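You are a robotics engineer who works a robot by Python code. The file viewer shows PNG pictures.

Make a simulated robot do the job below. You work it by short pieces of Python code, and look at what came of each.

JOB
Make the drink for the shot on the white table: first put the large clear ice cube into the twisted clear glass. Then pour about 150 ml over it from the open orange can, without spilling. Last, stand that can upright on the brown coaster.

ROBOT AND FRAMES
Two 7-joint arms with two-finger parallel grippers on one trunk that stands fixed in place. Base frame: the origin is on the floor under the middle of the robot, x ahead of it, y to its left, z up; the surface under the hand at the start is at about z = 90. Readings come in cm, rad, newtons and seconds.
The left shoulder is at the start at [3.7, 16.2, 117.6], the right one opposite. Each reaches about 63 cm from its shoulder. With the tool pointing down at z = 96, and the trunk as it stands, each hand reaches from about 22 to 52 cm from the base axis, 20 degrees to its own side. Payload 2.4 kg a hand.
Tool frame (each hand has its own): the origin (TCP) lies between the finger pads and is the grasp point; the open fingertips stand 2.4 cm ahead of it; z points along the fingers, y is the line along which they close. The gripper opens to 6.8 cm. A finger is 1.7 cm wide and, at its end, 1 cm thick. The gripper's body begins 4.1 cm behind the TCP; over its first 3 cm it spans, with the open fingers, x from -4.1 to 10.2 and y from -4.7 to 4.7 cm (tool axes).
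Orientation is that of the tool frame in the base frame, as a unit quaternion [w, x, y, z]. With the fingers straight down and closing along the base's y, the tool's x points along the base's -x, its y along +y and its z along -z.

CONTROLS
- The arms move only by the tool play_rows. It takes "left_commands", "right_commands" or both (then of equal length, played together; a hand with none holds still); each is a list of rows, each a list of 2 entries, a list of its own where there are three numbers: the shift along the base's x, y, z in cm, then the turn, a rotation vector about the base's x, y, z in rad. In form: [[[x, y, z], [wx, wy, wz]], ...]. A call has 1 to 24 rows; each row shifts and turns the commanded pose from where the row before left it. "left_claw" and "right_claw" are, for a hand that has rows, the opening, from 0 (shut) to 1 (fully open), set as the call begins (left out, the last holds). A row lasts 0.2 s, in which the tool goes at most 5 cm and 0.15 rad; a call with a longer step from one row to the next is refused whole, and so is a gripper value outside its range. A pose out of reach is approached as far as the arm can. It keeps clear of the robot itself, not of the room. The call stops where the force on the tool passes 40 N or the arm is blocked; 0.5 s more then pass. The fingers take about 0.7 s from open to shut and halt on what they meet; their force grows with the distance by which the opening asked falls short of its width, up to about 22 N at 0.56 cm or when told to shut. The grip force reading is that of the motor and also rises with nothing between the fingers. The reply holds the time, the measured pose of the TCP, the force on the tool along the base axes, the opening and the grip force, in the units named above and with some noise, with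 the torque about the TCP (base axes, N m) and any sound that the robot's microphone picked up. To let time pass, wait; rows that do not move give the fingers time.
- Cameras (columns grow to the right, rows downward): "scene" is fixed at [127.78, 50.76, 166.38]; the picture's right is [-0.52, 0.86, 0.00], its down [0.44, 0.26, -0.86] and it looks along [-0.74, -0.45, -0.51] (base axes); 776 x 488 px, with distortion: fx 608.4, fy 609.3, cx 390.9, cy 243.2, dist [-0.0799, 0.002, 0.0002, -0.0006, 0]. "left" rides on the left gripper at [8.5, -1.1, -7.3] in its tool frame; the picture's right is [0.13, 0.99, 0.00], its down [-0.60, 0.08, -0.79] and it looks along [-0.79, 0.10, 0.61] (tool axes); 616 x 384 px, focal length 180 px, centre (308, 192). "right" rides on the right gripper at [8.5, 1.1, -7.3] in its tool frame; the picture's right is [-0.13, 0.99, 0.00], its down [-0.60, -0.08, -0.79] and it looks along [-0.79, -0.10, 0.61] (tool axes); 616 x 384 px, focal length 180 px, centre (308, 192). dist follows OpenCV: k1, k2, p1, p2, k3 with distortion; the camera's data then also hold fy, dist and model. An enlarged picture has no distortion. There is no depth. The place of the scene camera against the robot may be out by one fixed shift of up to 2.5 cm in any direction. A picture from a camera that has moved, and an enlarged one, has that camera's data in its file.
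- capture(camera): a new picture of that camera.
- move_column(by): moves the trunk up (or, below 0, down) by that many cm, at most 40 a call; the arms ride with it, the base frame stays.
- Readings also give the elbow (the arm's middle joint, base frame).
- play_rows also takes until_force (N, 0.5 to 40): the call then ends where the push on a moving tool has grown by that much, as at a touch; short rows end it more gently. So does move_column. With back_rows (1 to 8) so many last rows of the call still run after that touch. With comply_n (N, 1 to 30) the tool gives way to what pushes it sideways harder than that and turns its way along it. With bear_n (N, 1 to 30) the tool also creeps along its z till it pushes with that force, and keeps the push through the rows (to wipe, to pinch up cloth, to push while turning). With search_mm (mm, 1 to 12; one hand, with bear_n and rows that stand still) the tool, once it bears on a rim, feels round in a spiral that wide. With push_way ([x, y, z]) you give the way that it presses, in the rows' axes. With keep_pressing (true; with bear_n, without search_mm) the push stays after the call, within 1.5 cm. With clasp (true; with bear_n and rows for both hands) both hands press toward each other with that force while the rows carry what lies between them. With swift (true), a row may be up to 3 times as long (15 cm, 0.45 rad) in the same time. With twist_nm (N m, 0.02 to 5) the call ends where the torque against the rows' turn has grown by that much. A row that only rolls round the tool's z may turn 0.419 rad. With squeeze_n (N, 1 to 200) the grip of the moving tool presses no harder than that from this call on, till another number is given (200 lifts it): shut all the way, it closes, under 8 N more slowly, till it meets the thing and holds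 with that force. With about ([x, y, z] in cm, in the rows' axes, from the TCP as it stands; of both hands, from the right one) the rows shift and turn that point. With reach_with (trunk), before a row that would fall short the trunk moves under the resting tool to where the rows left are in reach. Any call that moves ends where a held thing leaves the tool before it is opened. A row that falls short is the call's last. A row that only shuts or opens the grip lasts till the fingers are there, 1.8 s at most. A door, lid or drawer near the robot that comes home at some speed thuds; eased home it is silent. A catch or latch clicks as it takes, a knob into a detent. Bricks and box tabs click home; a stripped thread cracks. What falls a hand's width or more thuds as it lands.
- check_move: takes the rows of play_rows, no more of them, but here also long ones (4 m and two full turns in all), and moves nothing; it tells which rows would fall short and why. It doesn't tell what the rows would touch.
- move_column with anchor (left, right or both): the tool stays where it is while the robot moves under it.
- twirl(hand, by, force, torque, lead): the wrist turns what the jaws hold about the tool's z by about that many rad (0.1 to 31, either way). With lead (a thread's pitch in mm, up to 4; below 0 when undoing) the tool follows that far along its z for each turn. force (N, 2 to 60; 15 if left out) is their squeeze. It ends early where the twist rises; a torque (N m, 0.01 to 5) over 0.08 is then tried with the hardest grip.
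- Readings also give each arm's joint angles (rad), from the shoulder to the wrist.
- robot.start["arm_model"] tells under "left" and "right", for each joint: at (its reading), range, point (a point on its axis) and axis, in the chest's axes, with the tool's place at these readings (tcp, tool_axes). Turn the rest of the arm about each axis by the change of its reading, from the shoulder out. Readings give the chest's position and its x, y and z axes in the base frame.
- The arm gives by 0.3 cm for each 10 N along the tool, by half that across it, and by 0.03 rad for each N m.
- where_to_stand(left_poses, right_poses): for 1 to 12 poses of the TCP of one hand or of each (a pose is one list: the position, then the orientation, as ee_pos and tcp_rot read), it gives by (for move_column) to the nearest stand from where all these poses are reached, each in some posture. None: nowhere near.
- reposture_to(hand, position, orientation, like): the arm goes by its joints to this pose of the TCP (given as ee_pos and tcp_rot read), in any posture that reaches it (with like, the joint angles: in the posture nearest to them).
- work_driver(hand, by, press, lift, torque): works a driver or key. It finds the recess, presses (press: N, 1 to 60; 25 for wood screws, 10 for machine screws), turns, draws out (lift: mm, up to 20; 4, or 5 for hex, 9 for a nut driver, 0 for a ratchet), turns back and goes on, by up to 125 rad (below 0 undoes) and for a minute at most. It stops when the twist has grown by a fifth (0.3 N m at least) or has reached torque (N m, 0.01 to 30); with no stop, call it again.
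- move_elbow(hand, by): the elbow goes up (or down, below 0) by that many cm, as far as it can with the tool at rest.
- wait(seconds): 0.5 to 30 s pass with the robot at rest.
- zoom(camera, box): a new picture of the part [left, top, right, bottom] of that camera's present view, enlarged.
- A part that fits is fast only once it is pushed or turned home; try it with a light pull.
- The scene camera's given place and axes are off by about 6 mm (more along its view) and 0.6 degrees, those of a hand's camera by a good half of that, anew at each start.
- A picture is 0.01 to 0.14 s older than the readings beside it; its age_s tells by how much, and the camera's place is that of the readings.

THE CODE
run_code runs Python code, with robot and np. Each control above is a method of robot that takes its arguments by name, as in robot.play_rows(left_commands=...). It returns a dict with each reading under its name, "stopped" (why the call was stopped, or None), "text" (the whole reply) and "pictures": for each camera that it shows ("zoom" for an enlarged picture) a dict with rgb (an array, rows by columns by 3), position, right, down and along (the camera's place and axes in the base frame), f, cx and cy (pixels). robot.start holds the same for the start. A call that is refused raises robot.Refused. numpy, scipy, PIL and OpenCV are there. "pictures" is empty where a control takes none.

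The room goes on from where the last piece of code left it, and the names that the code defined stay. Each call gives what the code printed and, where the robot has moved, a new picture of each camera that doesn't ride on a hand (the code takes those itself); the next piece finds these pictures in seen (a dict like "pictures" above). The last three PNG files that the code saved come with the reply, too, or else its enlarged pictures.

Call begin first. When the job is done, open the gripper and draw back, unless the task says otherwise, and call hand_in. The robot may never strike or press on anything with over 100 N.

Request:
begin()

```text
The code runs in /workdir/runs/start0.
time: 0.0
left_ee_pos: [37.35, 10.59, 126.26]
left_tcp_rot: [0.0, 0.0, 1.0, 0.001]
left_force: [0.0, 0.0, -0.4]
left_torque: [0.0, -0.02, -0.02]
left_finger_gap: 6.8
left_grip_force: 0.0
left_joint angles: [2.354, 0.386, -1.682, 1.082, -1.038, 2.009, -2.361]
left_elbow: [21.27, 22.63, 132.28]
right_ee_pos: [39.47, -23.83, 127.45]
right_tcp_rot: [0.0, 0.0, 1.0, 0.0]
right_force: [-0.3, -0.3, 0.0]
right_torque: [0.0, 0.01, 0.01]
right_finger_gap: 6.8
right_grip_force: 0.1
right_joint angles: [2.494, 0.48, -2.169, 0.763, -0.956, 2.009, -2.95]
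right_elbow: [19.51, -25.11, 133.35]
trunk travel left (down, up): [-38.9, 46.0]
chest position: [2.26, -0.08, 117.71]
chest axes: [[0.9973, 0.0, -0.0728], [0.0, 1.0, 0.0006], [0.0728, -0.0006, 0.9973]]
at 0 s; pictures: scene
```

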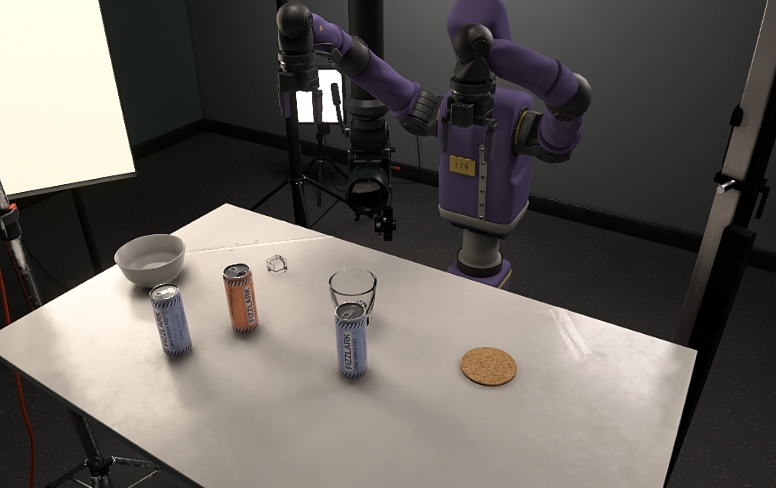

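```python
from PIL import Image
import json
print(robot.start.keys())
print(robot.start['arm_model'])
def save(p,name):
    Image.fromarray(np.asarray(p['rgb']).astype(np.uint8)).save(name)
r=robot.zoom(camera='scene',box=[200,220,400,346]); save(r['pictures']['zoom'],'z1.png')
print({k:v for k,v in r['pictures']['zoom'].items() if k!='rgb'})
L0=robot.capture(camera='left')['pictures']['left']; save(L0,'l.png')
R0=robot.capture(camera='right')['pictures']['right']; save(R0,'r.png')
print({k:v for k,v in L0.items() if k!='rgb'})
print({k:v for k,v in R0.items() if k!='rgb'})
print({k:v for k,v in robot.start['pictures']['scene'].items() if k!='rgb'})
```

```text
dict_keys(['stopped', 'text', 'time', 'left_ee_pos', 'left_tcp_rot', 'left_force', 'left_torque', 'left_finger_gap', 'left_grip_force', 'left_joint angles', 'left_elbow', 'right_ee_pos', 'right_tcp_rot', 'right_force', 'right_torque', 'right_finger_gap', 'right_grip_force', 'right_joint angles', 'right_elbow', 'trunk travel left (down, up)', 'chest position', 'chest axes', 'pictures', 'arm_model'])
{'left': {'at': [2.35393, 0.38554, -1.6832, 1.0821, -1.03882, 2.00922, -2.36213], 'range': [[-1.15192, 2.96706], [-0.40143, 2.56563], [-2.56563, 2.56563], [0.03491, 2.51327], [-2.86234, 2.86234], [-2.00713, 2.00713], [-3.00197, 3.00197]], 'point': [[1.4, 10.18, 0.0], [1.4, 16.29, -0.01], [6.09, 18.99, 4.71], [17.93, 22.88, 16.19], [23.33, 20.39, 20.83], [32.48, 10.84, 27.93], [32.9, 10.84, 22.44]], 'axis': [[0.0, -1.0, 0.0006], [-0.7091, 0.0004, 0.7051], [-0.6533, -0.3764, -0.6569], [0.6749, 0.1035, -0.7306], [-0.6096, 0.6361, -0.473], [0.7007, 0.7115, 0.0538], [-0.0768, 0.0002, 0.997]], 'slides': [False, False, False, False, False, False, False], 'tcp': [33.75, 10.84, 11.38], 'tool_axes': [[-0.997, -0.0002, -0.0768],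 [-0.0002, 1.0, -0.0003], [0.0768, -0.0002, -0.997]]}, 'right': {'at': [2.49425, 0.47944, -2.16892, 0.76288, -0.95627, 2.00852, -2.94926], 'range': [[-1.15192, 2.96706], [-0.40143, 2.56563], [-2.56563, 2.56563], [0.03491, 2.51327], [-2.86234, 2.86234], [-2.00713, 2.00713], [-3.00197, 3.00197]], 'point': [[1.4, -10.04, 0.01], [1.4, -16.16, 0.01], [5.21, -19.46, 5.11], [15.89, -25.26, 16.93], [21.6, -26.26, 21.75], [34.42, -23.65, 29.12], [34.84, -23.65, 23.64]], 'axis': [[0.0, -1.0, 0.0006], [0.8007, -0.0004, -0.599], [0.5315, -0.4609, 0.7107], [-0.5061, 0.5001, 0.7027], [0.8536, 0.1735, 0.4912], [-0.1907, 0.9815, -0.0154], [0.0773, -0.0006, -0.997]], 'slides': [False, False, False, False, False, False, False], 'tcp': [35.7, -23.66, 12.57], 'tool_axes': [[-0.997, -0.0001, -0.0773], [-0.0001, 1.0, -0.0006], [0.0773, -0.0006, -0.997]]}}
{'position': array([127.78,  50.76, 166.38]), 'right': array([-0.5171,  0.8559,  0.    ]), 'down': array([ 0.4352,  0.2629, -0.8611]), 'along': array([-0.737 , -0.4453, -0.5084]), 'f': 2335.2, 'cx': 740.4, 'cy': 89.5, 'age_s': 0.123}
{'position': array([ 28.89,   9.7 , 133.55]), 'right': array([-1.292e-01,  9.916e-01,  9.000e-04]), 'down': array([0.6056, 0.0781, 0.792 ]), 'along': array([ 0.7853,  0.1029, -0.6106]), 'f': 179.9, 'cx': 308.0, 'cy': 192.0, 'age_s': 0.127}
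{'position': array([ 30.84, -22.76, 134.68]), 'right': array([ 1.297e-01,  9.915e-01, -2.000e-04]), 'down': array([ 0.605 , -0.079 ,  0.7924]), 'along': array([ 0.7857, -0.1028, -0.61  ]), 'f': 179.9, 'cx': 308.0, 'cy': 192.0, 'age_s': 0.132}
{'position': array([127.78,  50.76, 166.38]), 'right': array([-0.5171,  0.8559,  0.    ]), 'down': array([ 0.4352,  0.2629, -0.8611]), 'along': array([-0.737 , -0.4453, -0.5084]), 'f': 608.4, 'cx': 390.9, 'cy': 243.2, 'fy': 609.3, 'dist': array([-0.0799,  0.002 ,  0.0002, -0.0006,  0.    ]), 'model': 'radial', 'age_s': 0.123}
at 0 s; pictures: z1.png, l.png, r.png
```

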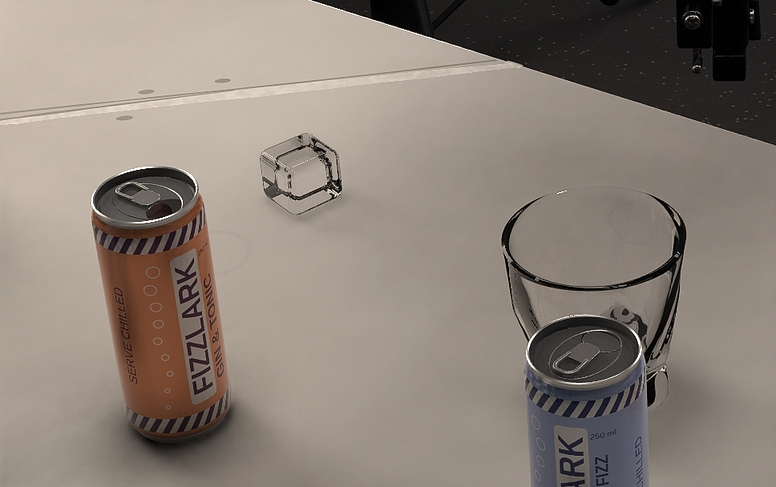

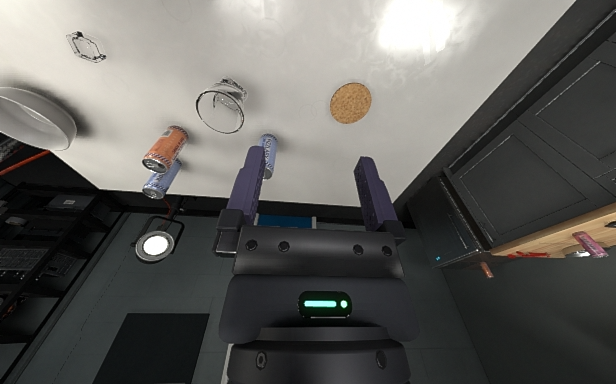

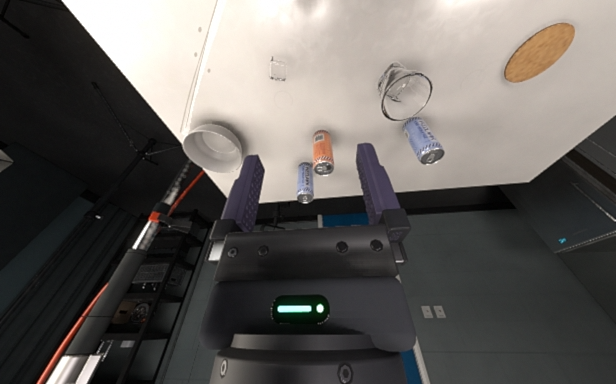

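```python
import cv2
from scipy.spatial.transform import Rotation as Rot
def ray(p,u,v):
    if 'dist' in p:
        K=np.array([[p['f'],0,p['cx']],[0,p.get('fy',p['f']),p['cy']],[0,0,1]])
        x,y=cv2.undistortPoints(np.array([[[u,v]]],float),K,np.array(p['dist']))[0,0]
    else:
        x,y=(u-p['cx'])/p['f'],(v-p['cy'])/p['f']
    d=p['right']*x+p['down']*y+p['along']
    return np.array(p['position'],float),d/np.linalg.norm(d)
def onz(p,u,v,z):
    o,d=ray(p,u,v); return o+d*(z-o[2])/d[2]
def proj(p,X):
    X=np.asarray(X,float)-p['position']
    x,y,z=X@p['right'],X@p['down'],X@p['along']
    x=x/z;y=y/z
    if 'dist' in p:
        k=p['dist'];r2=x*x+y*y;s=1+k[0]*r2+k[1]*r2*r2
        x,y=x*s+2*k[2]*x*y+k[3]*(r2+2*x*x),y*s+k[2]*(r2+2*y*y)+2*k[3]*x*y
    return np.stack([p['cx']+p['f']*x,p['cy']+p.get('fy',p['f'])*y],-1)
def tri(*obs):
    A=np.zeros((3,3));b=np.zeros(3);rs=[]
    for p,u,v in obs:
        o,d=ray(p,u,v);M=np.eye(3)-np.outer(d,d);A+=M;b+=M@o;rs.append((o,M))
    X=np.linalg.solve(A,b)
    return X,[round(float(np.linalg.norm(M@(X-o))),2) for o,M in rs]
def zoom(cam,box,name=None):
    p=robot.zoom(camera=cam,box=[int(b) for b in box])['pictures']['zoom']
    if name: save(p,name)
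    return p
np.set_printoptions(precision=3,suppress=True)
S0=robot.start['pictures']['scene']
print('ice',tri((S0,277,265),(L0,86,47),(R0,278,69)))
print('coaster',tri((S0,488.5,365),(L0,351,103),(R0,540,53)))
print('orange top',tri((S0,236,270.5),(L0,156,164),(R0,323,168)))
print('glass top',tri((S0,353,281),(L0,220,111),(R0,406,97)))
print('blue top',tri((S0,350.5,310.5),(R0,432,156)))
print('blue2 top',tri((S0,165,292),(L0,154,192),(R0,305,198)))
Za=zoom('scene',[206,250,270,290],'z1.png')
Zb=zoom('scene',[300,260,400,340],'z2.png')
Zc=zoom('right',[250,40,460,200],'z3.png')
```

```text
ice (array([ 43.561, -29.901,  92.962]), [0.52, 0.92, 0.61])
coaster (array([47.899, 22.31 , 91.227]), [0.85, 0.2, 0.88])
orange top (array([ 61.912, -22.528, 103.716]), [0.97, 1.38, 0.65])
glass top (array([ 48.807,  -5.702, 100.057]), [0.66, 0.9, 0.89])
blue top (array([ 60.557,   1.468, 104.052]), [0.57, 0.57])
blue2 top (array([ 73.579, -28.704, 103.654]), [0.9, 1.28, 0.54])
at 0 s; pictures: z1.png, z2.png, z3.png
```

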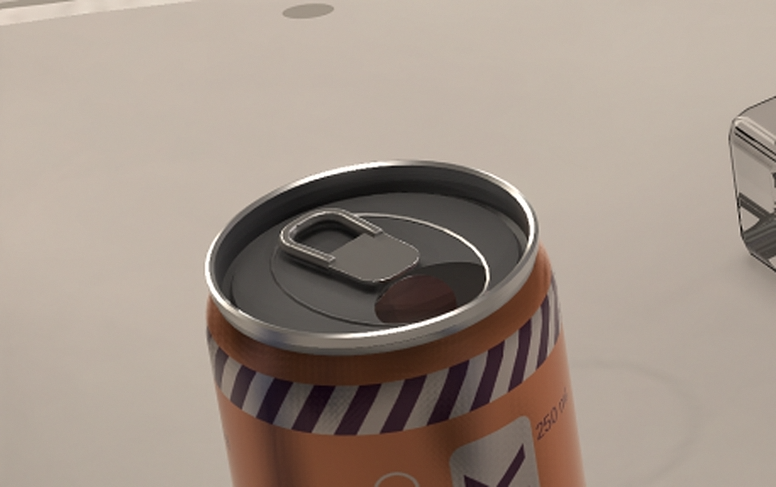

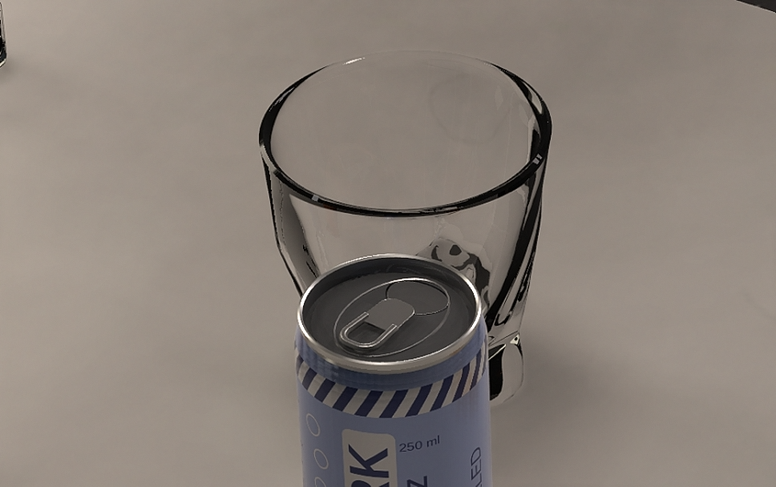

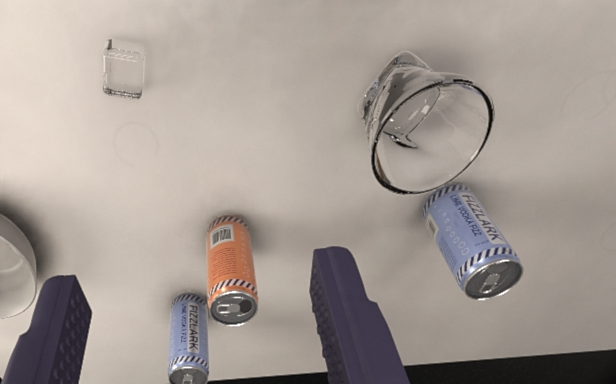

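```python
Zd=zoom('scene',[240,0,620,260],'z1.png')
Ze=zoom('right',[240,40,330,100],'z2.png')
Zf=zoom('scene',[245,245,309,285],'z3.png')
for n in ['right_ee_pos','left_ee_pos','right_elbow','left_elbow']:
    print(n,proj(S0,robot.start[n]))
print(proj(S0,[3.7,-16.2,117.6]))
for z in [130,120,110,100,90,80]:
    print(z,onz(S0,370,195,z))
for uv in [(227,204),(696,350),(0,330),(0,358),(660,487),(205,487)]:
    print(uv,onz(S0,*uv,90))
```

```text
right_ee_pos [297.721 117.359]
left_ee_pos [462.449 154.235]
right_elbow [349.406  64.042]
left_elbow [562.991 107.608]
[419.317 120.178]
130 [ 65.499   9.811 130.   ]
120 [ 48.379  -1.444 120.   ]
110 [ 31.259 -12.7   110.   ]
100 [ 14.14  -23.956 100.   ]
90 [ -2.98  -35.212  90.   ]
80 [-20.1   -46.468  80.   ]
(227, 204) [ 22.308 -66.38   90.   ]
(696, 350) [21.256 55.582 90.   ]
(0, 330) [ 88.329 -66.61   90.   ]
(0, 358) [ 93.144 -58.119  90.   ]
(660, 487) [57.61  55.516 90.   ]
(205, 487) [92.432 -2.946 90.   ]
at 0 s; pictures: z1.png, z2.png, z3.png
```

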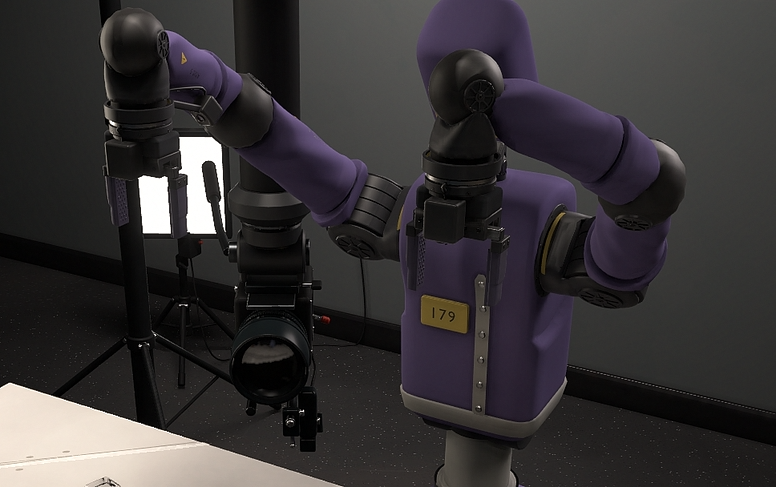

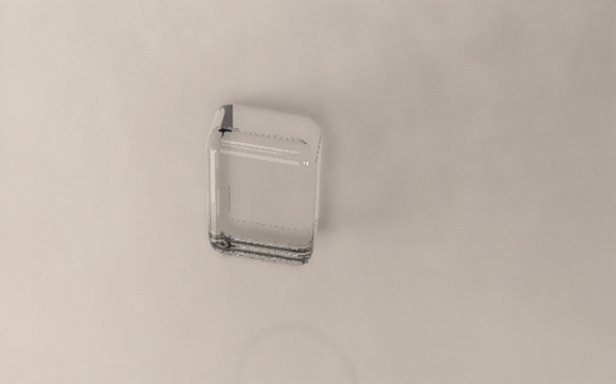

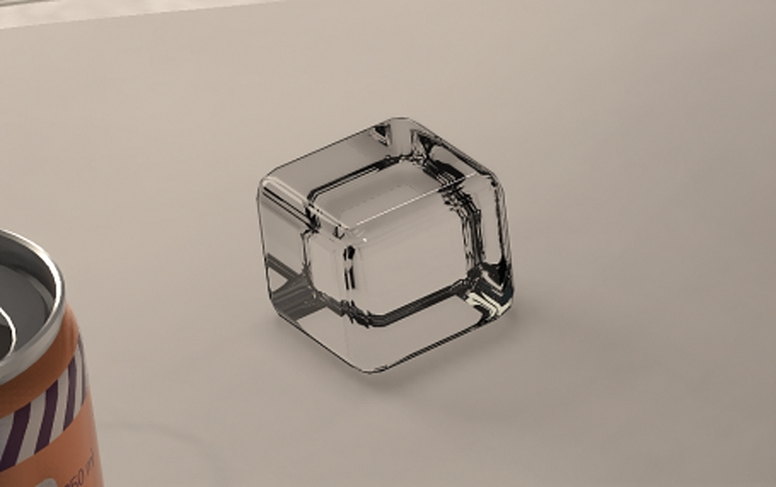

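```python
state=dict(robot.start)
def upd(r):
    global state
    for k,v in r.items():
        if k not in('pictures',): state[k]=v
    return r
def q2R(q): return Rot.from_quat([q[1],q[2],q[3],q[0]])
def R2q(R):
    q=R.as_quat(); return [float(q[3]),float(q[0]),float(q[1]),float(q[2])]
def pose(h='right'): return np.array(state[h+'_ee_pos'],float),q2R(state[h+'_tcp_rot'])
def show(h='right'):
    p,R=pose(h)
    print('t',state['time'],'stop',state.get('stopped'),'p',p,'x',R.as_matrix()[:,0],'z',R.as_matrix()[:,2],'F',state[h+'_force'],'T',state[h+'_torque'],'gap',state[h+'_finger_gap'],'grip',state[h+'_grip_force'])
    print('   q',state[h+'_joint angles'],'elbow',state[h+'_elbow'],'chest',state['chest position'])
def rows_to(p1,R1,h='right',ds=2.5,da=0.1,p0=None,R0=None):
    if p0 is None: p0,R0=pose(h)
    if R1 is None: R1=R0
    if p1 is None: p1=p0
    dp=np.array(p1,float)-p0; w=(R1*R0.inv()).as_rotvec()
    n=int(max(1,np.ceil(np.linalg.norm(dp)/ds),np.ceil(np.linalg.norm(w)/da)))
    return [[(dp/n).tolist(),(w/n).tolist()] for _ in range(n)]
def play(rows,h='right',claw=None,**kw):
    for i in range(0,len(rows),24):
        a={h+'_commands':rows[i:i+24]}
        if claw is not None: a[h+'_claw']=claw
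        r=upd(robot.play_rows(**a,**kw))
        if r['stopped']: print('STOPPED',r['stopped']); break
    return r
def goto(p1,R1=None,h='right',ds=2.5,da=0.1,**kw):
    return play(rows_to(p1,R1,h,ds,da),h,**kw)
def cap(cam,name=None):
    r=robot.capture(camera=cam); p=r['pictures'][cam]
    if name: save(p,name)
    return p
Z0=[[0,0,0],[0,0,0]]
Rdown=q2R([0,0,1,0])
def Rz(a): return Rot.from_euler('z',a,degrees=True)
def Rx(a): return Rot.from_euler('x',a,degrees=True)
def Ry(a): return Rot.from_euler('y',a,degrees=True)
V={}
p0,_=pose()
r=goto(p0,Rz(-60)*Rdown); show(); V[60]=cap('right','z1.png')
print(r['text'])
r=goto(p0,Rz(-120)*Rdown); show(); V[120]=cap('right','z2.png')
r=goto(p0,Rz(-180)*Rdown); show(); V[180]=cap('right','z3.png')
```

```text
t 3.6 stop None p [ 39.2  -23.59 127.32] x [-0.5    0.866 -0.001] z [-0.001 -0.002 -1.   ] F [0.3, 0.2, 0.3] T [0.0, 0.01, -0.02] gap 6.8 grip 0.1
   q [2.527, 0.476, -2.241, 0.796, -0.899, 1.981, -1.901] elbow [18.88, -25.59, 134.0] chest [2.25, -0.08, 117.71]
time: 3.6
left_ee_pos: [37.37, 10.63, 126.25]
left_tcp_rot: [0.0, 0.0, 1.0, 0.001]
left_force: [-0.9, -0.3, 0.5]
left_torque: [-0.03, -0.01, -0.05]
left_finger_gap: 6.8
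left_grip_force: 0.1
left_joint angles: [2.353, 0.386, -1.684, 1.079, -1.04, 2.011, -2.365]
left_elbow: [21.27, 22.63, 132.28]
right_ee_pos: [39.2, -23.59, 127.32]
right_tcp_rot: [0.0, 0.5, 0.866, -0.001]
right_force: [0.3, 0.2, 0.3]
right_torque: [0.0, 0.01, -0.02]
right_finger_gap: 6.8
right_grip_force: 0.1
right_joint angles: [2.527, 0.476, -2.241, 0.796, -0.899, 1.981, -1.901]
right_elbow: [18.88, -25.59, 134.0]
right joints allow a turn about the tool's z of: [4.887, -1.047]
trunk travel left (down, up): [-38.9, 46.0]
chest position: [2.25, -0.08, 117.71]
chest axes: [[0.9974, 0.0, -0.0727], [0.0, 1.0, 0.0006], [0.0727, -0.0006, 0.9974]]
t 6.3 stop None p [ 39.44 -23.91 127.52] x [ 0.5    0.866 -0.002] z [-0.004 -0.    -1.   ] F [0.3, -0.9, -1.2] T [0.0, 0.01, 0.0] gap 6.8 grip 0.2
   q [2.538, 0.44, -2.337, 0.745, -0.831, 1.972, -0.906] elbow [18.97, -24.84, 133.87] chest [2.26, -0.08, 117.7]
t 8.8 stop None p [ 39.45 -23.86 127.37] x [1.    0.004 0.002] z [ 0.002 -0.002 -1.   ] F [-0.1, -0.3, 0.2] T [-0.02, 0.0, 0.05] gap 6.8 grip 0.1
   q [2.553, 0.447, -2.354, 0.777, -0.819, 1.951, 0.15] elbow [18.81, -24.83, 134.05] chest [2.27, -0.07, 117.73]
at 9 s; pictures: scene, z1.png, z2.png, z3.png
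```

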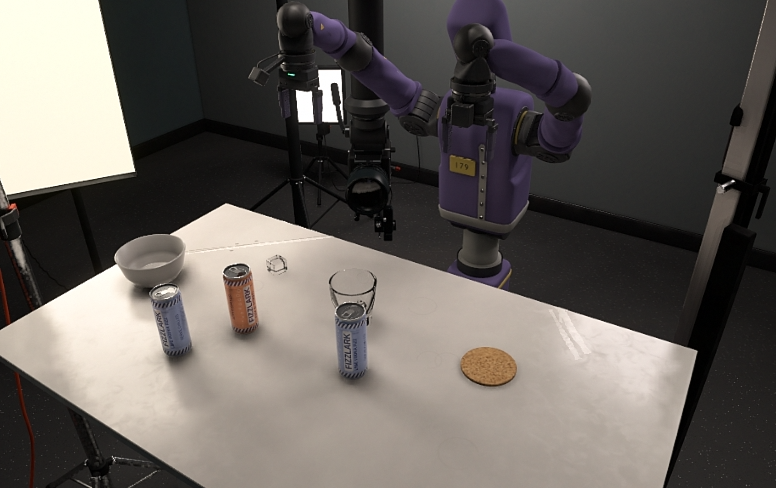

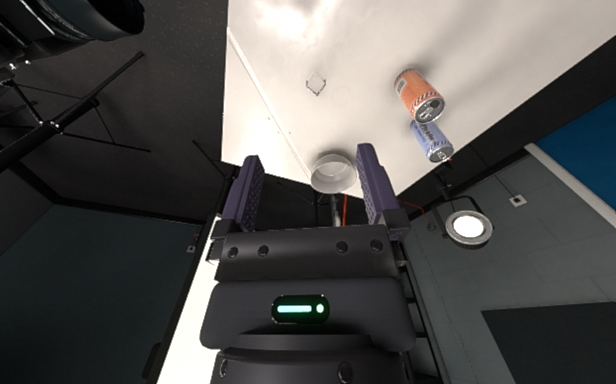

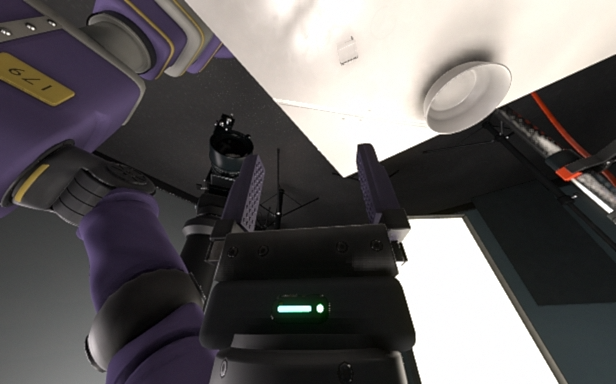

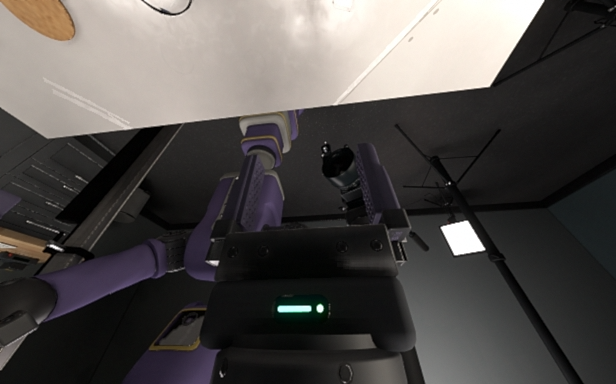

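```python
print('lens',tri((S0,369,194),(V[120],230,153),(V[180],339,163)))
print('bottom',tri((S0,389,238),(V[120],226,116),(V[180],326,143)))
print('table corner',tri((S0,227,204),(V[120],344,177),(V[180],491,87),(V[60],222,161)))
print('table corner2',tri((S0,696,350),(V[180],48,138)))
print('tape end',tri((S0,333,237),(V[120],274,100),(V[180],335,104),(V[60],228,32)))
print('ice',tri((V[60],316,84),(V[120],347,50),(R0,278,69),(L0,86,47)))
print('orange top',tri((V[60],429,108),(L0,156,164),(R0,323,168)))
Zg=zoom('right',[280,120,440,260],'z1.png')
```

```text
lens (array([  8.151, -29.394,  95.756]), [1.15, 0.95, 1.63])
bottom (array([  5.696, -25.36 ,  81.893]), [1.82, 0.17, 1.65])
table corner (array([ 25.804, -62.407,  92.387]), [0.17, 0.49, 0.25, 0.13])
table corner2 (array([25.081, 55.023, 91.034]), [1.45, 1.45])
tape end (array([ 25.591, -28.465,  92.032]), [0.86, 0.23, 0.55, 0.43])
ice (array([ 44.105, -30.755,  91.027]), [0.27, 0.3, 0.12, 0.37])
orange top (array([ 63.961, -23.1  , 101.283]), [0.27, 0.06, 0.22])
at 9 s; pictures: z1.png
```

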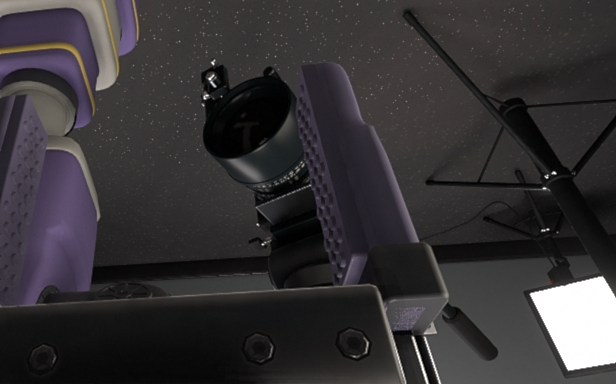

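```python
def Rside(az,pitch):
    # tool z at azimuth az, pitched down by pitch; tool x up
    return Rz(az)*Ry(pitch)*Rot.from_matrix(np.array([[0,0,1],[0,-1,0],[1,0,0]]).T.astype(float))
print(Rside(0,15).as_matrix())
c=onz(Za,373,252,102.5); 
print('lid',c,'ring',onz(Za,318,232,102.5)-c,'hole',onz(Za,432,293,102.5)-c, 'axis',onz(Za,432,293,102.5)-onz(Za,312,232,102.5))
for nm,P,R in [('can',[63.5,-23,97],Rside(-5,15)),('can25',[63.5,-23,97],Rside(-5,25)),('coaster',[48.5,22.3,97.5],Rside(40,15)),('ice',[44,-30.7,92],Rz(180)*Rdown),('glass',[49.5,-6,97],Rz(180)*Rdown)]:
    r=robot.where_to_stand(right_poses=[list(P)+R2q(R)])
    print(nm,r['text'])
    p0,R0_=pose()
    r=robot.check_move(right_commands=[[(np.array(P)-p0).tolist(),(R*R0_.inv()).as_rotvec().tolist()]])
    print('   ',r['text'])
r=goto([44,-30.7,108],Rz(180)*Rdown); show()
V['i1']=cap('right','z1.png')
```

```text
[[ 0.259  0.     0.966]
 [ 0.    -1.     0.   ]
 [ 0.966  0.    -0.259]]
lid [ 59.472 -25.247 102.5  ] ring [ 0.021 -1.175  0.   ] hole [0.4   1.645 0.   ] axis [0.328 2.903 0.   ]
can by: -20.0
    right hand would fall short: row 1 (row 1: joint 5 at its end (1 is at the shoulder); short by 3.8 cm and 0.122 rad; the last pose is in reach with the trunk moved by -10.0 cm; with reach_with the robot looks for a place from which the rows are in reach)
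can25 by: -20.0
    right hand would fall short: row 1 (row 1: the arm is stretched; short by 0.8 cm and 0.017 rad; the last pose is in reach with the trunk moved by -15.0 cm; with reach_with the robot looks for a place from which the rows are in reach)
coaster by: -10.0
    right hand would fall short: row 1 (row 1: joint 5 at its end (1 is at the shoulder); short by 6.5 cm and 0.175 rad; another posture of the arm reaches the last pose; with reach_with the robot looks for a place from which the rows are in reach)
ice by: -10.0
    every row is in reach
glass by: None
    right hand would fall short: row 1 (row 1: the arm is stretched; short by 1.0 cm and 0.0 rad; the last pose is in reach with the trunk moved by -5.0 cm; with reach_with the robot looks for a place from which the rows are in reach)
t 11.1 stop None p [ 43.86 -30.78 107.9 ] x [1.    0.006 0.004] z [ 0.004  0.    -1.   ] F [0.1, 0.2, -0.3] T [0.0, 0.0, 0.01] gap 6.8 grip 0.1
   q [2.112, 0.771, -2.175, 1.026, -1.155, 1.524, 0.14] elbow [20.54, -31.57, 124.68] chest [2.27, -0.13, 117.68]
at 11 s; pictures: scene, z1.png
```

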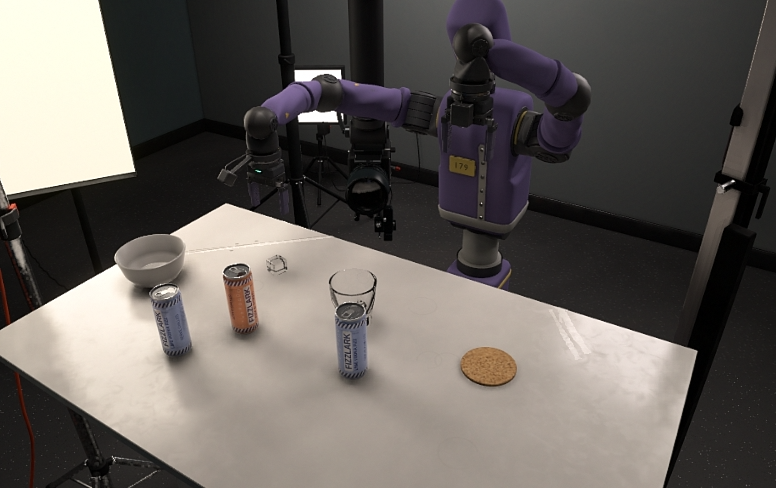

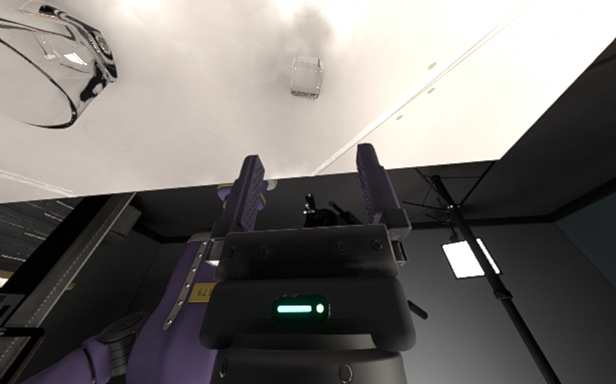

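```python
V['i1z']=zoom('right',[256,45,358,109],'z1.png')
V['i1d']=zoom('right',[360,40,520,170],'z2.png')
Sd=zoom('scene',[170,195,340,302],'z3.png')
```

```text
at 11 s; pictures: z1.png, z2.png, z3.png
```

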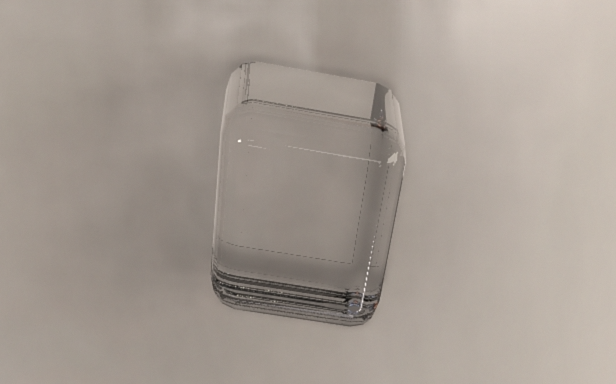

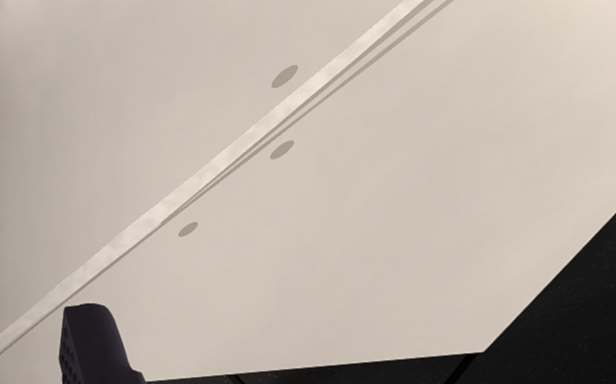

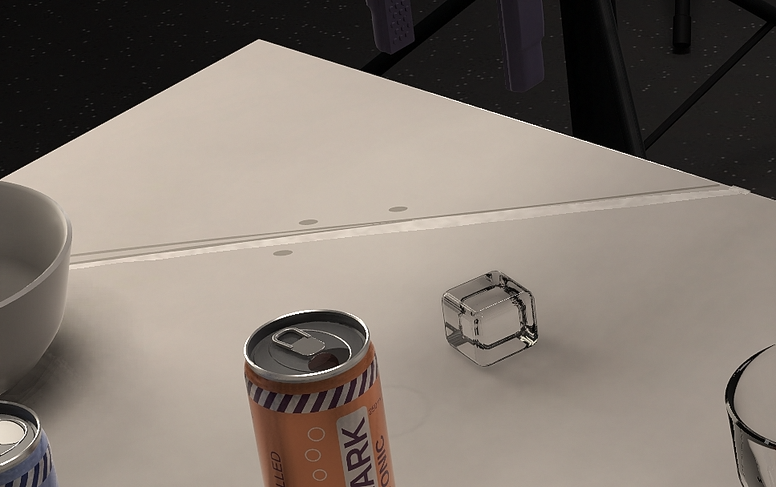

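```python
def zoom_at(cam,P,X,half,name=None):
    u,v=proj(P,X); w=half; h=half*384/616
    if cam=='scene': W,H=776,488
    else: W,H=616,384
    l=np.clip(u-w,0,W-2*w); t=np.clip(v-h,0,H-2*h)
    return zoom(cam,[l,t,l+2*w,t+2*h],name)
def mosaic(ps,name,cols=2):
    ims=[np.asarray(p['rgb'] if isinstance(p,dict) else p).astype(np.uint8) for p in ps]
    h=max(i.shape[0] for i in ims); w=max(i.shape[1] for i in ims)
    rows=(len(ims)+cols-1)//cols
    M=np.zeros((rows*h,cols*w,3),np.uint8)
    for k,i in enumerate(ims):
        M[(k//cols)*h:(k//cols)*h+i.shape[0],(k%cols)*w:(k%cols)*w+i.shape[1]]=i
    Image.fromarray(M).save(name)
dots=onz(V['i1d'],252,152,90); print(dots)
r=goto([44,-27,113],Rz(-70)*Rdown); show()
P=V['a']=cap('right')
V['ad']=zoom_at('right',P,dots,55); V['ai']=zoom_at('right',P,[44,-30.7,91.5],55); V['ac']=zoom_at('right',P,[63,-23,102.5],55)
mosaic([P,V['ad'],V['ai'],V['ac']],'z1.png')
r=goto([47,-20,113],Rz(0)*Rdown); show()
P=V['b']=cap('right')
V['bd']=zoom_at('right',P,dots,70); V['bg']=zoom_at('right',P,[49.5,-6,96],110); V['bc']=zoom_at('right',P,[63,-23,102.5],55)
mosaic([P,V['bd'],V['bg'],V['bc']],'z2.png')
```

```text
[ 39.651 -45.479  90.   ]
t 15.5 stop None p [ 44.07 -26.83 112.92] x [-0.334  0.942 -0.001] z [ 0.006  0.001 -1.   ] F [-0.3, 0.2, 0.2] T [-0.01, -0.01, 0.02] gap 6.8 grip 0.0
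   q [2.138, 0.698, -1.993, 1.005, -1.211, 1.691, -1.662] elbow [21.4, -29.64, 126.32] chest [2.31, -0.12, 117.62]
t 18.7 stop None p [ 47.22 -19.86 113.1 ] x [-1.    -0.002 -0.   ] z [ 0.  0. -1.] F [-1.3, -0.2, 0.5] T [-0.01, 0.02, -0.01] gap 6.8 grip 0.1
   q [2.016, 0.426, -1.841, 0.744, -1.26, 1.744, -2.843] elbow [25.29, -23.85, 125.0] chest [2.34, -0.08, 117.62]
at 19 s; pictures: scene, z1.png, z2.png
```

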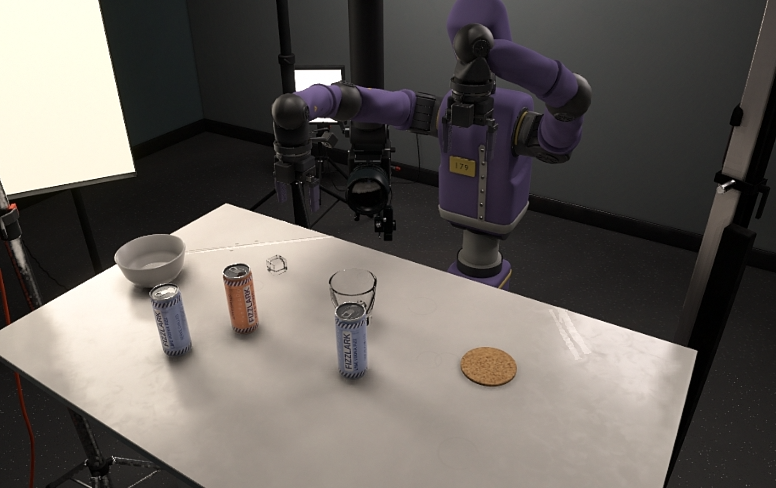

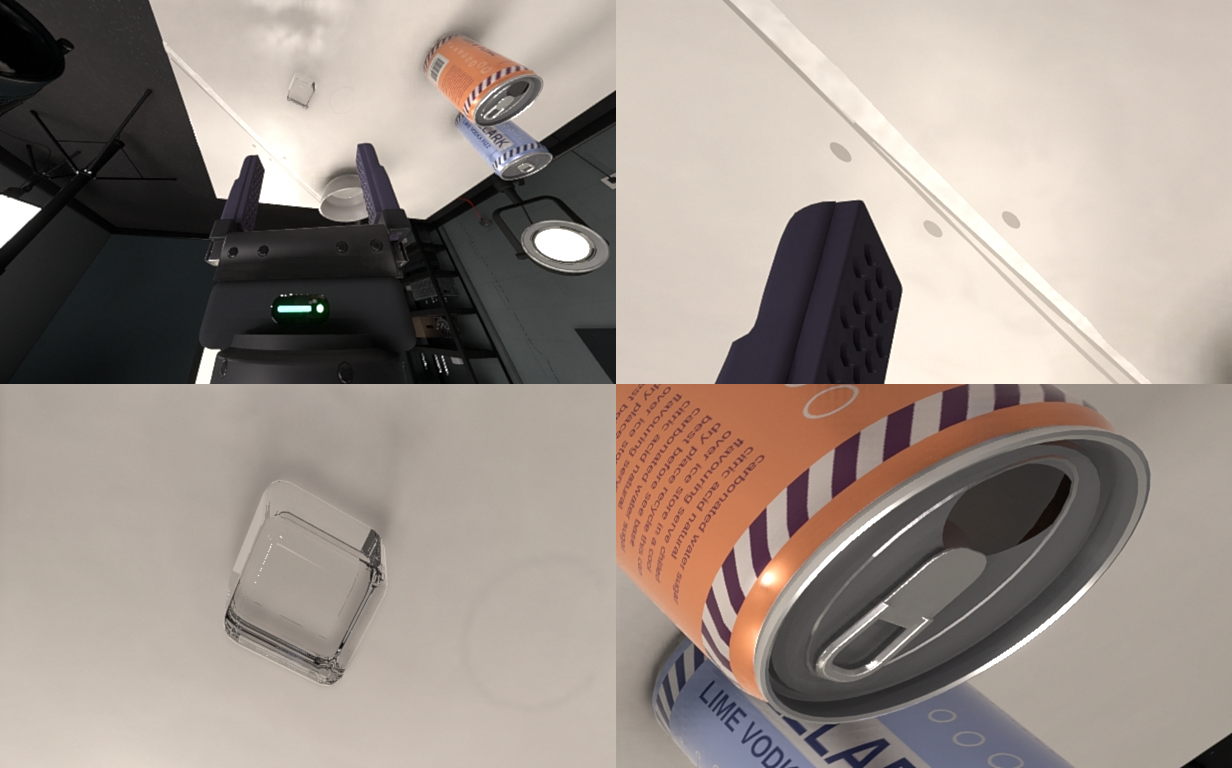

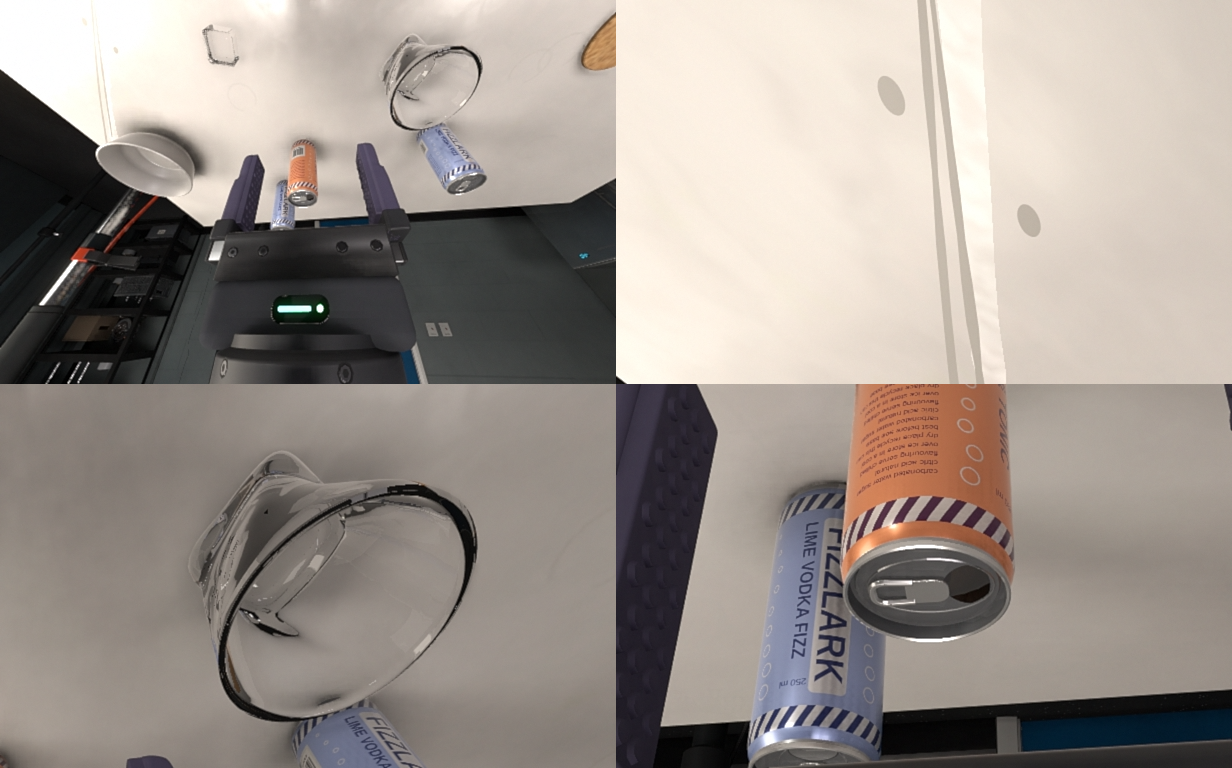

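```python
from scipy.optimize import least_squares
def adj(p,off):
    # off: 3 shifts (cam axes, cm), 3 rot (cam axes, rad)
    M=np.stack([p['right'],p['down'],p['along']],1)
    q=dict(p); q['position']=np.array(p['position'])+M@off[:3]
    M2=M@Rot.from_rotvec(off[3:]).as_matrix()
    q['right'],q['down'],q['along']=M2[:,0],M2[:,1],M2[:,2]
    return q
def sub(pts,dx,dy): return [(u-dx,v-dy) for u,v in pts]
PO=[('right',V['i1d'],'A',285,76),('right',V['i1d'],'B',282,150),('right',V['i1d'],'C',188,229),('right',V['i1d'],'K',484,352),
('scene',Sd,'A',283,253),('scene',Sd,'B',308,222),('scene',Sd,'C',398,209),('scene',Sd,'K',259,39),
('right',V['ad'],'A',1011-616,219.5),('right',V['ad'],'B',933-616,229),('right',V['ad'],'C',840.5-616,152),
('right',V['bd'],'A',1029-616,220.5),('right',V['bd'],'B',891-616,95),
('right',V[120],'K',344,177),('right',V[180],'K',491,87),('right',V[60],'K',222,161),('right',V['a'],'K',215,198),
('scene',S0,'K2',696.5,350),('right',V[180],'K2',48,138),
('scene',S0,'co',488.5,365),('left',L0,'co',351,103),
('scene',S0,'b1',350.5,310.5),('right',R0,'b1',432,156),('right',V['b'],'b1',466.5,184),
('scene',S0,'b2',165,292),('left',L0,'b2',154,192),('right',R0,'b2',305,198),('right',V['a'],'b2',527,165),
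('left',L0,'ice',86,47),('scene',Zf,'ice',386,246),('right',V['i1z'],'ice',307,192),('right',V['ai'],'ice',305,583-384),('right',Ze,'ice',265,183),('right',V['b'],'ice',221,45)]
CO=[('right',V['ac'],'can',sub([(755,680),(790,712),(850,722),(950,697),(1050,640),(1120,565),(1150,485),(1135,440),(1090,425),(1000,443),(900,493),(800,590)],616,384)),
('right',V['bc'],'can',sub([(843,590),(870,552),(925,537),(985,555),(1010,595),(985,630),(930,641),(870,627)],616,384)),
('scene',Za,'can',[(205,270),(250,207),(330,169),(400,160),(480,172),(538,222),(500,293),(420,335),(330,350),(240,327)]),
('scene',Zb,'glass',[(259,142),(290,86),(350,58),(420,50),(500,68),(551,125),(520,182),(460,208),(400,216),(330,207),(280,182)]),
('right',V['bg'],'glass',sub([(218,665),(235,600),(280,545),(340,503),(410,483),(460,500),(477,550),(455,615),(400,675),(340,710),(290,721),(240,706)],0,384)),
('right',Zc,'glass',[(371,160),(385,120),(420,90),(460,79),(487,92),(495,118),(480,155),(450,182),(412,194),(383,185)]),
('left',L0,'glass',[(196,105),(208,90),(230,94),(244,117),(230,133),(207,126)]),
('right',R0,'coas',[(504,72),(525,41),(560,23),(575,32),(555,62),(517,83)]),
('left',L0,'coas',[(330,106),(352,82),(371,98),(349,124)]),
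('scene',S0,'coas',[(460,364),(485,346),(517,366),(492,384)])]
names=sorted(set(o[2] for o in PO)); cn=['can','glass','coas']
def solve(PO,CO):
    names=sorted(set(o[2] for o in PO))
    X0={n:tri(*[(o[1],o[3],o[4]) for o in PO if o[2]==n])[0] for n in names}
    x0=np.concatenate([np.zeros(18)]+[X0[n] for n in names]+[[63,-23,103,2.5],[49.5,-6,99,4.3],[49,22,90.5,5],[90]])
    def unpack(x):
        off={'right':x[0:6],'left':x[6:12],'scene':x[12:18]}
        X={n:x[18+3*i:21+3*i] for i,n in enumerate(names)}
        k=18+3*len(names)
        C={n:x[k+4*i:k+4*i+4] for i,n in enumerate(cn)}
        return off,X,C,x[-1]
    def res(x):
        off,X,C,zt=unpack(x); r=[]
        for cam,p,n,u,v in PO:
            o,d=ray(adj(p,off[cam]),u,v); e=X[n]-o; dist=e@d; e=e-d*dist
            s=np.hypot(dist/p['f']*1.0,0.08+(0.001*dist if cam!='scene' else 0))
            r+=list(e/s)
        for cam,p,n,pts in CO:
            q=adj(p,off[cam]); c=C[n]
            for u,v in pts:
                Y=onz(q,u,v,c[2]); dist=np.linalg.norm(Y-q['position'])
                s=np.hypot(dist/p['f']*1.0,0.2)*1.3
                r.append((np.linalg.norm(Y[:2]-c[:2])-c[3])/s)
        for n in ['A','B','C','K','K2']: r.append((X[n][2]-zt)/0.05)
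        r.append((X['b1'][2]-C['can'][2])/0.15); r.append((X['b2'][2]-C['can'][2])/0.15)
        r.append((C['coas'][2]-zt-0.4)/0.2)
        for cam in ['right','left']:
            r+=list(off[cam][:3]/0.25)+list(off[cam][3:]/0.005)
        r+=list(off['scene'][:3]/1.5)+list(off['scene'][3:]/0.008)
        return np.array(r)
    s=least_squares(res,x0,loss='soft_l1')
    print('cost',s.cost,len(s.fun))
    return unpack(s.x)
OFF,XP,CI,ZT=solve(PO,CO)
print(OFF);print(XP);print(CI);print(ZT)
def A(p,cam='right'): return adj(p,OFF[cam])
```

```text
cost 12.487586806674756 211
{'right': array([-0.06 , -0.128, -0.138, -0.001,  0.003,  0.001]), 'left': array([-0.22 , -0.019, -0.15 ,  0.001, -0.006, -0.001]), 'scene': array([-0.495,  2.153,  1.451,  0.002, -0.003,  0.006])}
{'A': array([ 42.849, -45.775,  90.054]), 'B': array([ 39.835, -46.868,  90.057]), 'C': array([ 36.368, -43.7  ,  90.058]), 'K': array([ 25.194, -64.716,  90.05 ]), 'K2': array([25.661, 54.482, 90.054]), 'b1': array([ 61.963,   2.098, 103.09 ]), 'b2': array([ 74.31 , -28.914, 103.065]), 'co': array([48.644, 22.235, 89.985]), 'ice': array([ 43.92 , -30.676,  91.41 ])}
{'can': array([ 62.765, -22.803, 103.111,   2.582]), 'glass': array([49.848, -5.849, 99.062,  4.59 ]), 'coas': array([48.853, 22.165, 90.342,  5.042])}
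90.0532421554662
at 19 s; pictures: none, as the robot has not moved
```

```python
from scipy.spatial import ConvexHull
# fit rounded cube silhouette
sil=[(A(V['i1z']),[(243,62),(310,70),(385,83),(402,110),(406,160),(393,235),(378,308),(362,325),(300,317),(226,306),(211,280),(217,180),(225,95)]),
(A(V['ai']),sub([(277,480),(330,504),(378,533),(386,570),(365,628),(340,680),(325,685),(280,664),(232,640),(225,622),(242,560),(262,493)],0,384)),
(A(Zf,'scene'),[(400,117),(450,143),(497,175),(508,240),(515,305),(497,324),(440,349),(375,373),(320,345),(272,312),(262,250),(257,190),(275,171),(330,145)])]
def cube_res(x):
    cx,cy,s,yaw,rr,h=x
    g=np.array([[i,j,k] for i in(-1,1) for j in(-1,1) for k in(-1,1)],float)*np.array([s/2-rr,s/2-rr,h/2-rr])
    g=Rz(yaw).apply(g)+[cx,cy,90.05+h/2]
    out=[]
    for p,pts in sil:
        uv=proj(p,g); H=ConvexHull(uv); poly=uv[H.vertices].astype(np.float64)
        dist=(np.array([cx,cy,91.6])-p['position'])@p['along']
        for q in pts:
            q=np.array(q,float)
            dm=min(np.linalg.norm(q-(a+np.clip((q-a)@(b-a)/((b-a)@(b-a)),0,1)*(b-a))) for a,b in zip(poly,np.roll(poly,-1,0)))
            out.append(dm*dist/p['f']-rr)
    return np.array(out)
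s=least_squares(cube_res,[43.9,-30.7,3.2,0,0.35,3.2]); print(s.x,np.abs(s.fun).max())
ICE=s.x
r=goto([44,-27,113],Rz(-90)*Rdown); show()
r=upd(robot.move_column(by=-5,anchor='both')); show(); print(r['text'])
```

```text
[ 43.962 -30.64    3.355 -15.063   0.158   2.936] 0.14485712788731026
t 22.5 stop None p [ 44.01 -27.2  112.91] x [-0.     1.    -0.004] z [-0.007 -0.004 -1.   ] F [-0.6, -0.8, -0.6] T [-0.02, -0.03, -0.02] gap 6.8 grip 0.0
   q [2.135, 0.703, -1.988, 1.002, -1.218, 1.702, -1.328] elbow [21.89, -30.07, 126.29] chest [2.31, -0.13, 117.66]
t 24.1 stop None p [ 43.98 -27.22 112.95] x [-0.     1.    -0.001] z [-0.007 -0.001 -1.   ] F [0.3, 0.5, -0.2] T [0.01, 0.02, -0.02] gap 6.8 grip 0.1
   q [2.246, 0.632, -1.99, 0.859, -1.189, 1.833, -1.391] elbow [21.99, -28.43, 123.43] chest [2.84, -0.21, 112.73]
time: 24.1
left_ee_pos: [37.43, 10.5, 126.47]
left_tcp_rot: [0.0, 0.0, 1.0, 0.001]
left_force: [-0.6, 0.3, 0.5]
left_torque: [-0.02, 0.02, 0.01]
left_finger_gap: 6.8
left_grip_force: 0.0
left_joint angles: [2.663, 0.11, -2.384, 0.703, -0.508, 2.009, -2.737]
left_elbow: [18.74, 17.3, 131.86]
right_ee_pos: [43.98, -27.22, 112.95]
right_tcp_rot: [-0.002, 0.707, 0.707, -0.003]
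right_force: [0.3, 0.5, -0.2]
right_torque: [0.01, 0.02, -0.02]
right_finger_gap: 6.8
right_grip_force: 0.1
right_joint angles: [2.246, 0.632, -1.99, 0.859, -1.189, 1.833, -1.391]
right_elbow: [21.99, -28.43, 123.43]
trunk travel left (down, up): [-33.9, 51.0]
chest position: [2.84, -0.21, 112.73]
chest axes: [[0.9953, 0.0001, -0.0965], [0.0, 1.0, 0.0009], [0.0965, -0.0009, 0.9953]]
at 24 s; pictures: scene
```

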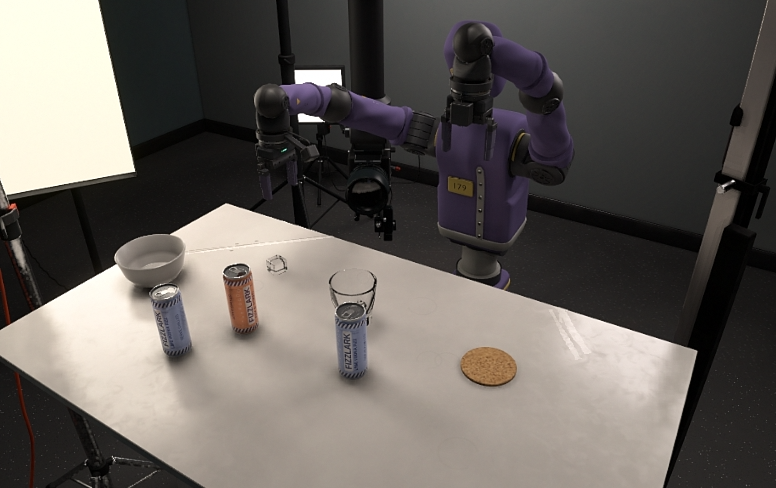

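```python
p=A(V['i1z'])
for a,b,z in [((240,141),(392,161),93.1),((226,306),(362,325),93.1),((243,62),(385,83),90.2)]:
    a_=onz(p,*a,z);b_=onz(p,*b,z);d=b_-a_;print(a_,b_,np.degrees(np.arctan2(d[1],d[0])))
def cube_res2(x):
    cx,cy,s,yaw,rr,h=x[:6]
    g=np.array([[i,j,k] for i in(-1,1) for j in(-1,1) for k in(-1,1)],float)*np.array([s/2-rr,s/2-rr,h/2-rr])
    g=Rz(yaw).apply(g)+[cx,cy,90.05+h/2]
    out=[]
    for k,(p,pts) in enumerate(sil):
        uv=proj(p,g+np.array([x[6+2*k],x[7+2*k],0])); H=ConvexHull(uv); poly=uv[H.vertices].astype(np.float64)
        dist=(np.array([cx,cy,91.6])-p['position'])@p['along']
        for q in pts:
            q=np.array(q,float)
            dm=min(np.linalg.norm(q-(a+np.clip((q-a)@(b-a)/((b-a)@(b-a)),0,1)*(b-a))) for a,b in zip(poly,np.roll(poly,-1,0)))
            ins=cv2.pointPolygonTest(poly.astype(np.float32),(float(q[0]),float(q[1])),False)>0
            out.append((-dm if ins else dm)*dist/p['f']-rr)
    return np.array(out+list(0.1*x[6:]))
for y0 in [-20,0,15]:
    s=least_squares(cube_res2,[43.9,-30.7,3.2,y0,0.35,3.2]+[0]*6); print(s.x,np.abs(s.fun).max())
P=cap('right'); V['c']=P
V['ci']=zoom_at('right',P,[44,-30.7,91.5],52)
mosaic([P,V['ci']],'z1.png')
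```

```text
[ 45.544 -29.659  93.1  ] [ 44.889 -32.327  93.1  ] -103.78126515093872
[ 42.773 -28.875  93.1  ] [ 42.06  -31.529  93.1  ] -105.03533228866148
[ 45.921 -29.675  90.2  ] [ 45.241 -32.355  90.2  ] -104.22515708807146
[ 44.187 -30.65    3.435 -14.519   0.367   3.13   -0.179   0.03   -0.254
  -0.023  -0.055   0.198] 0.09421402793169292
[ 44.187 -30.65    3.435 -14.519   0.367   3.13   -0.179   0.03   -0.254
  -0.023  -0.055   0.198] 0.09421430842286721
[ 44.187 -30.65    3.435 -14.519   0.367   3.13   -0.179   0.03   -0.254
  -0.023  -0.055   0.198] 0.09421334373674833
at 24 s; pictures: z1.png
```

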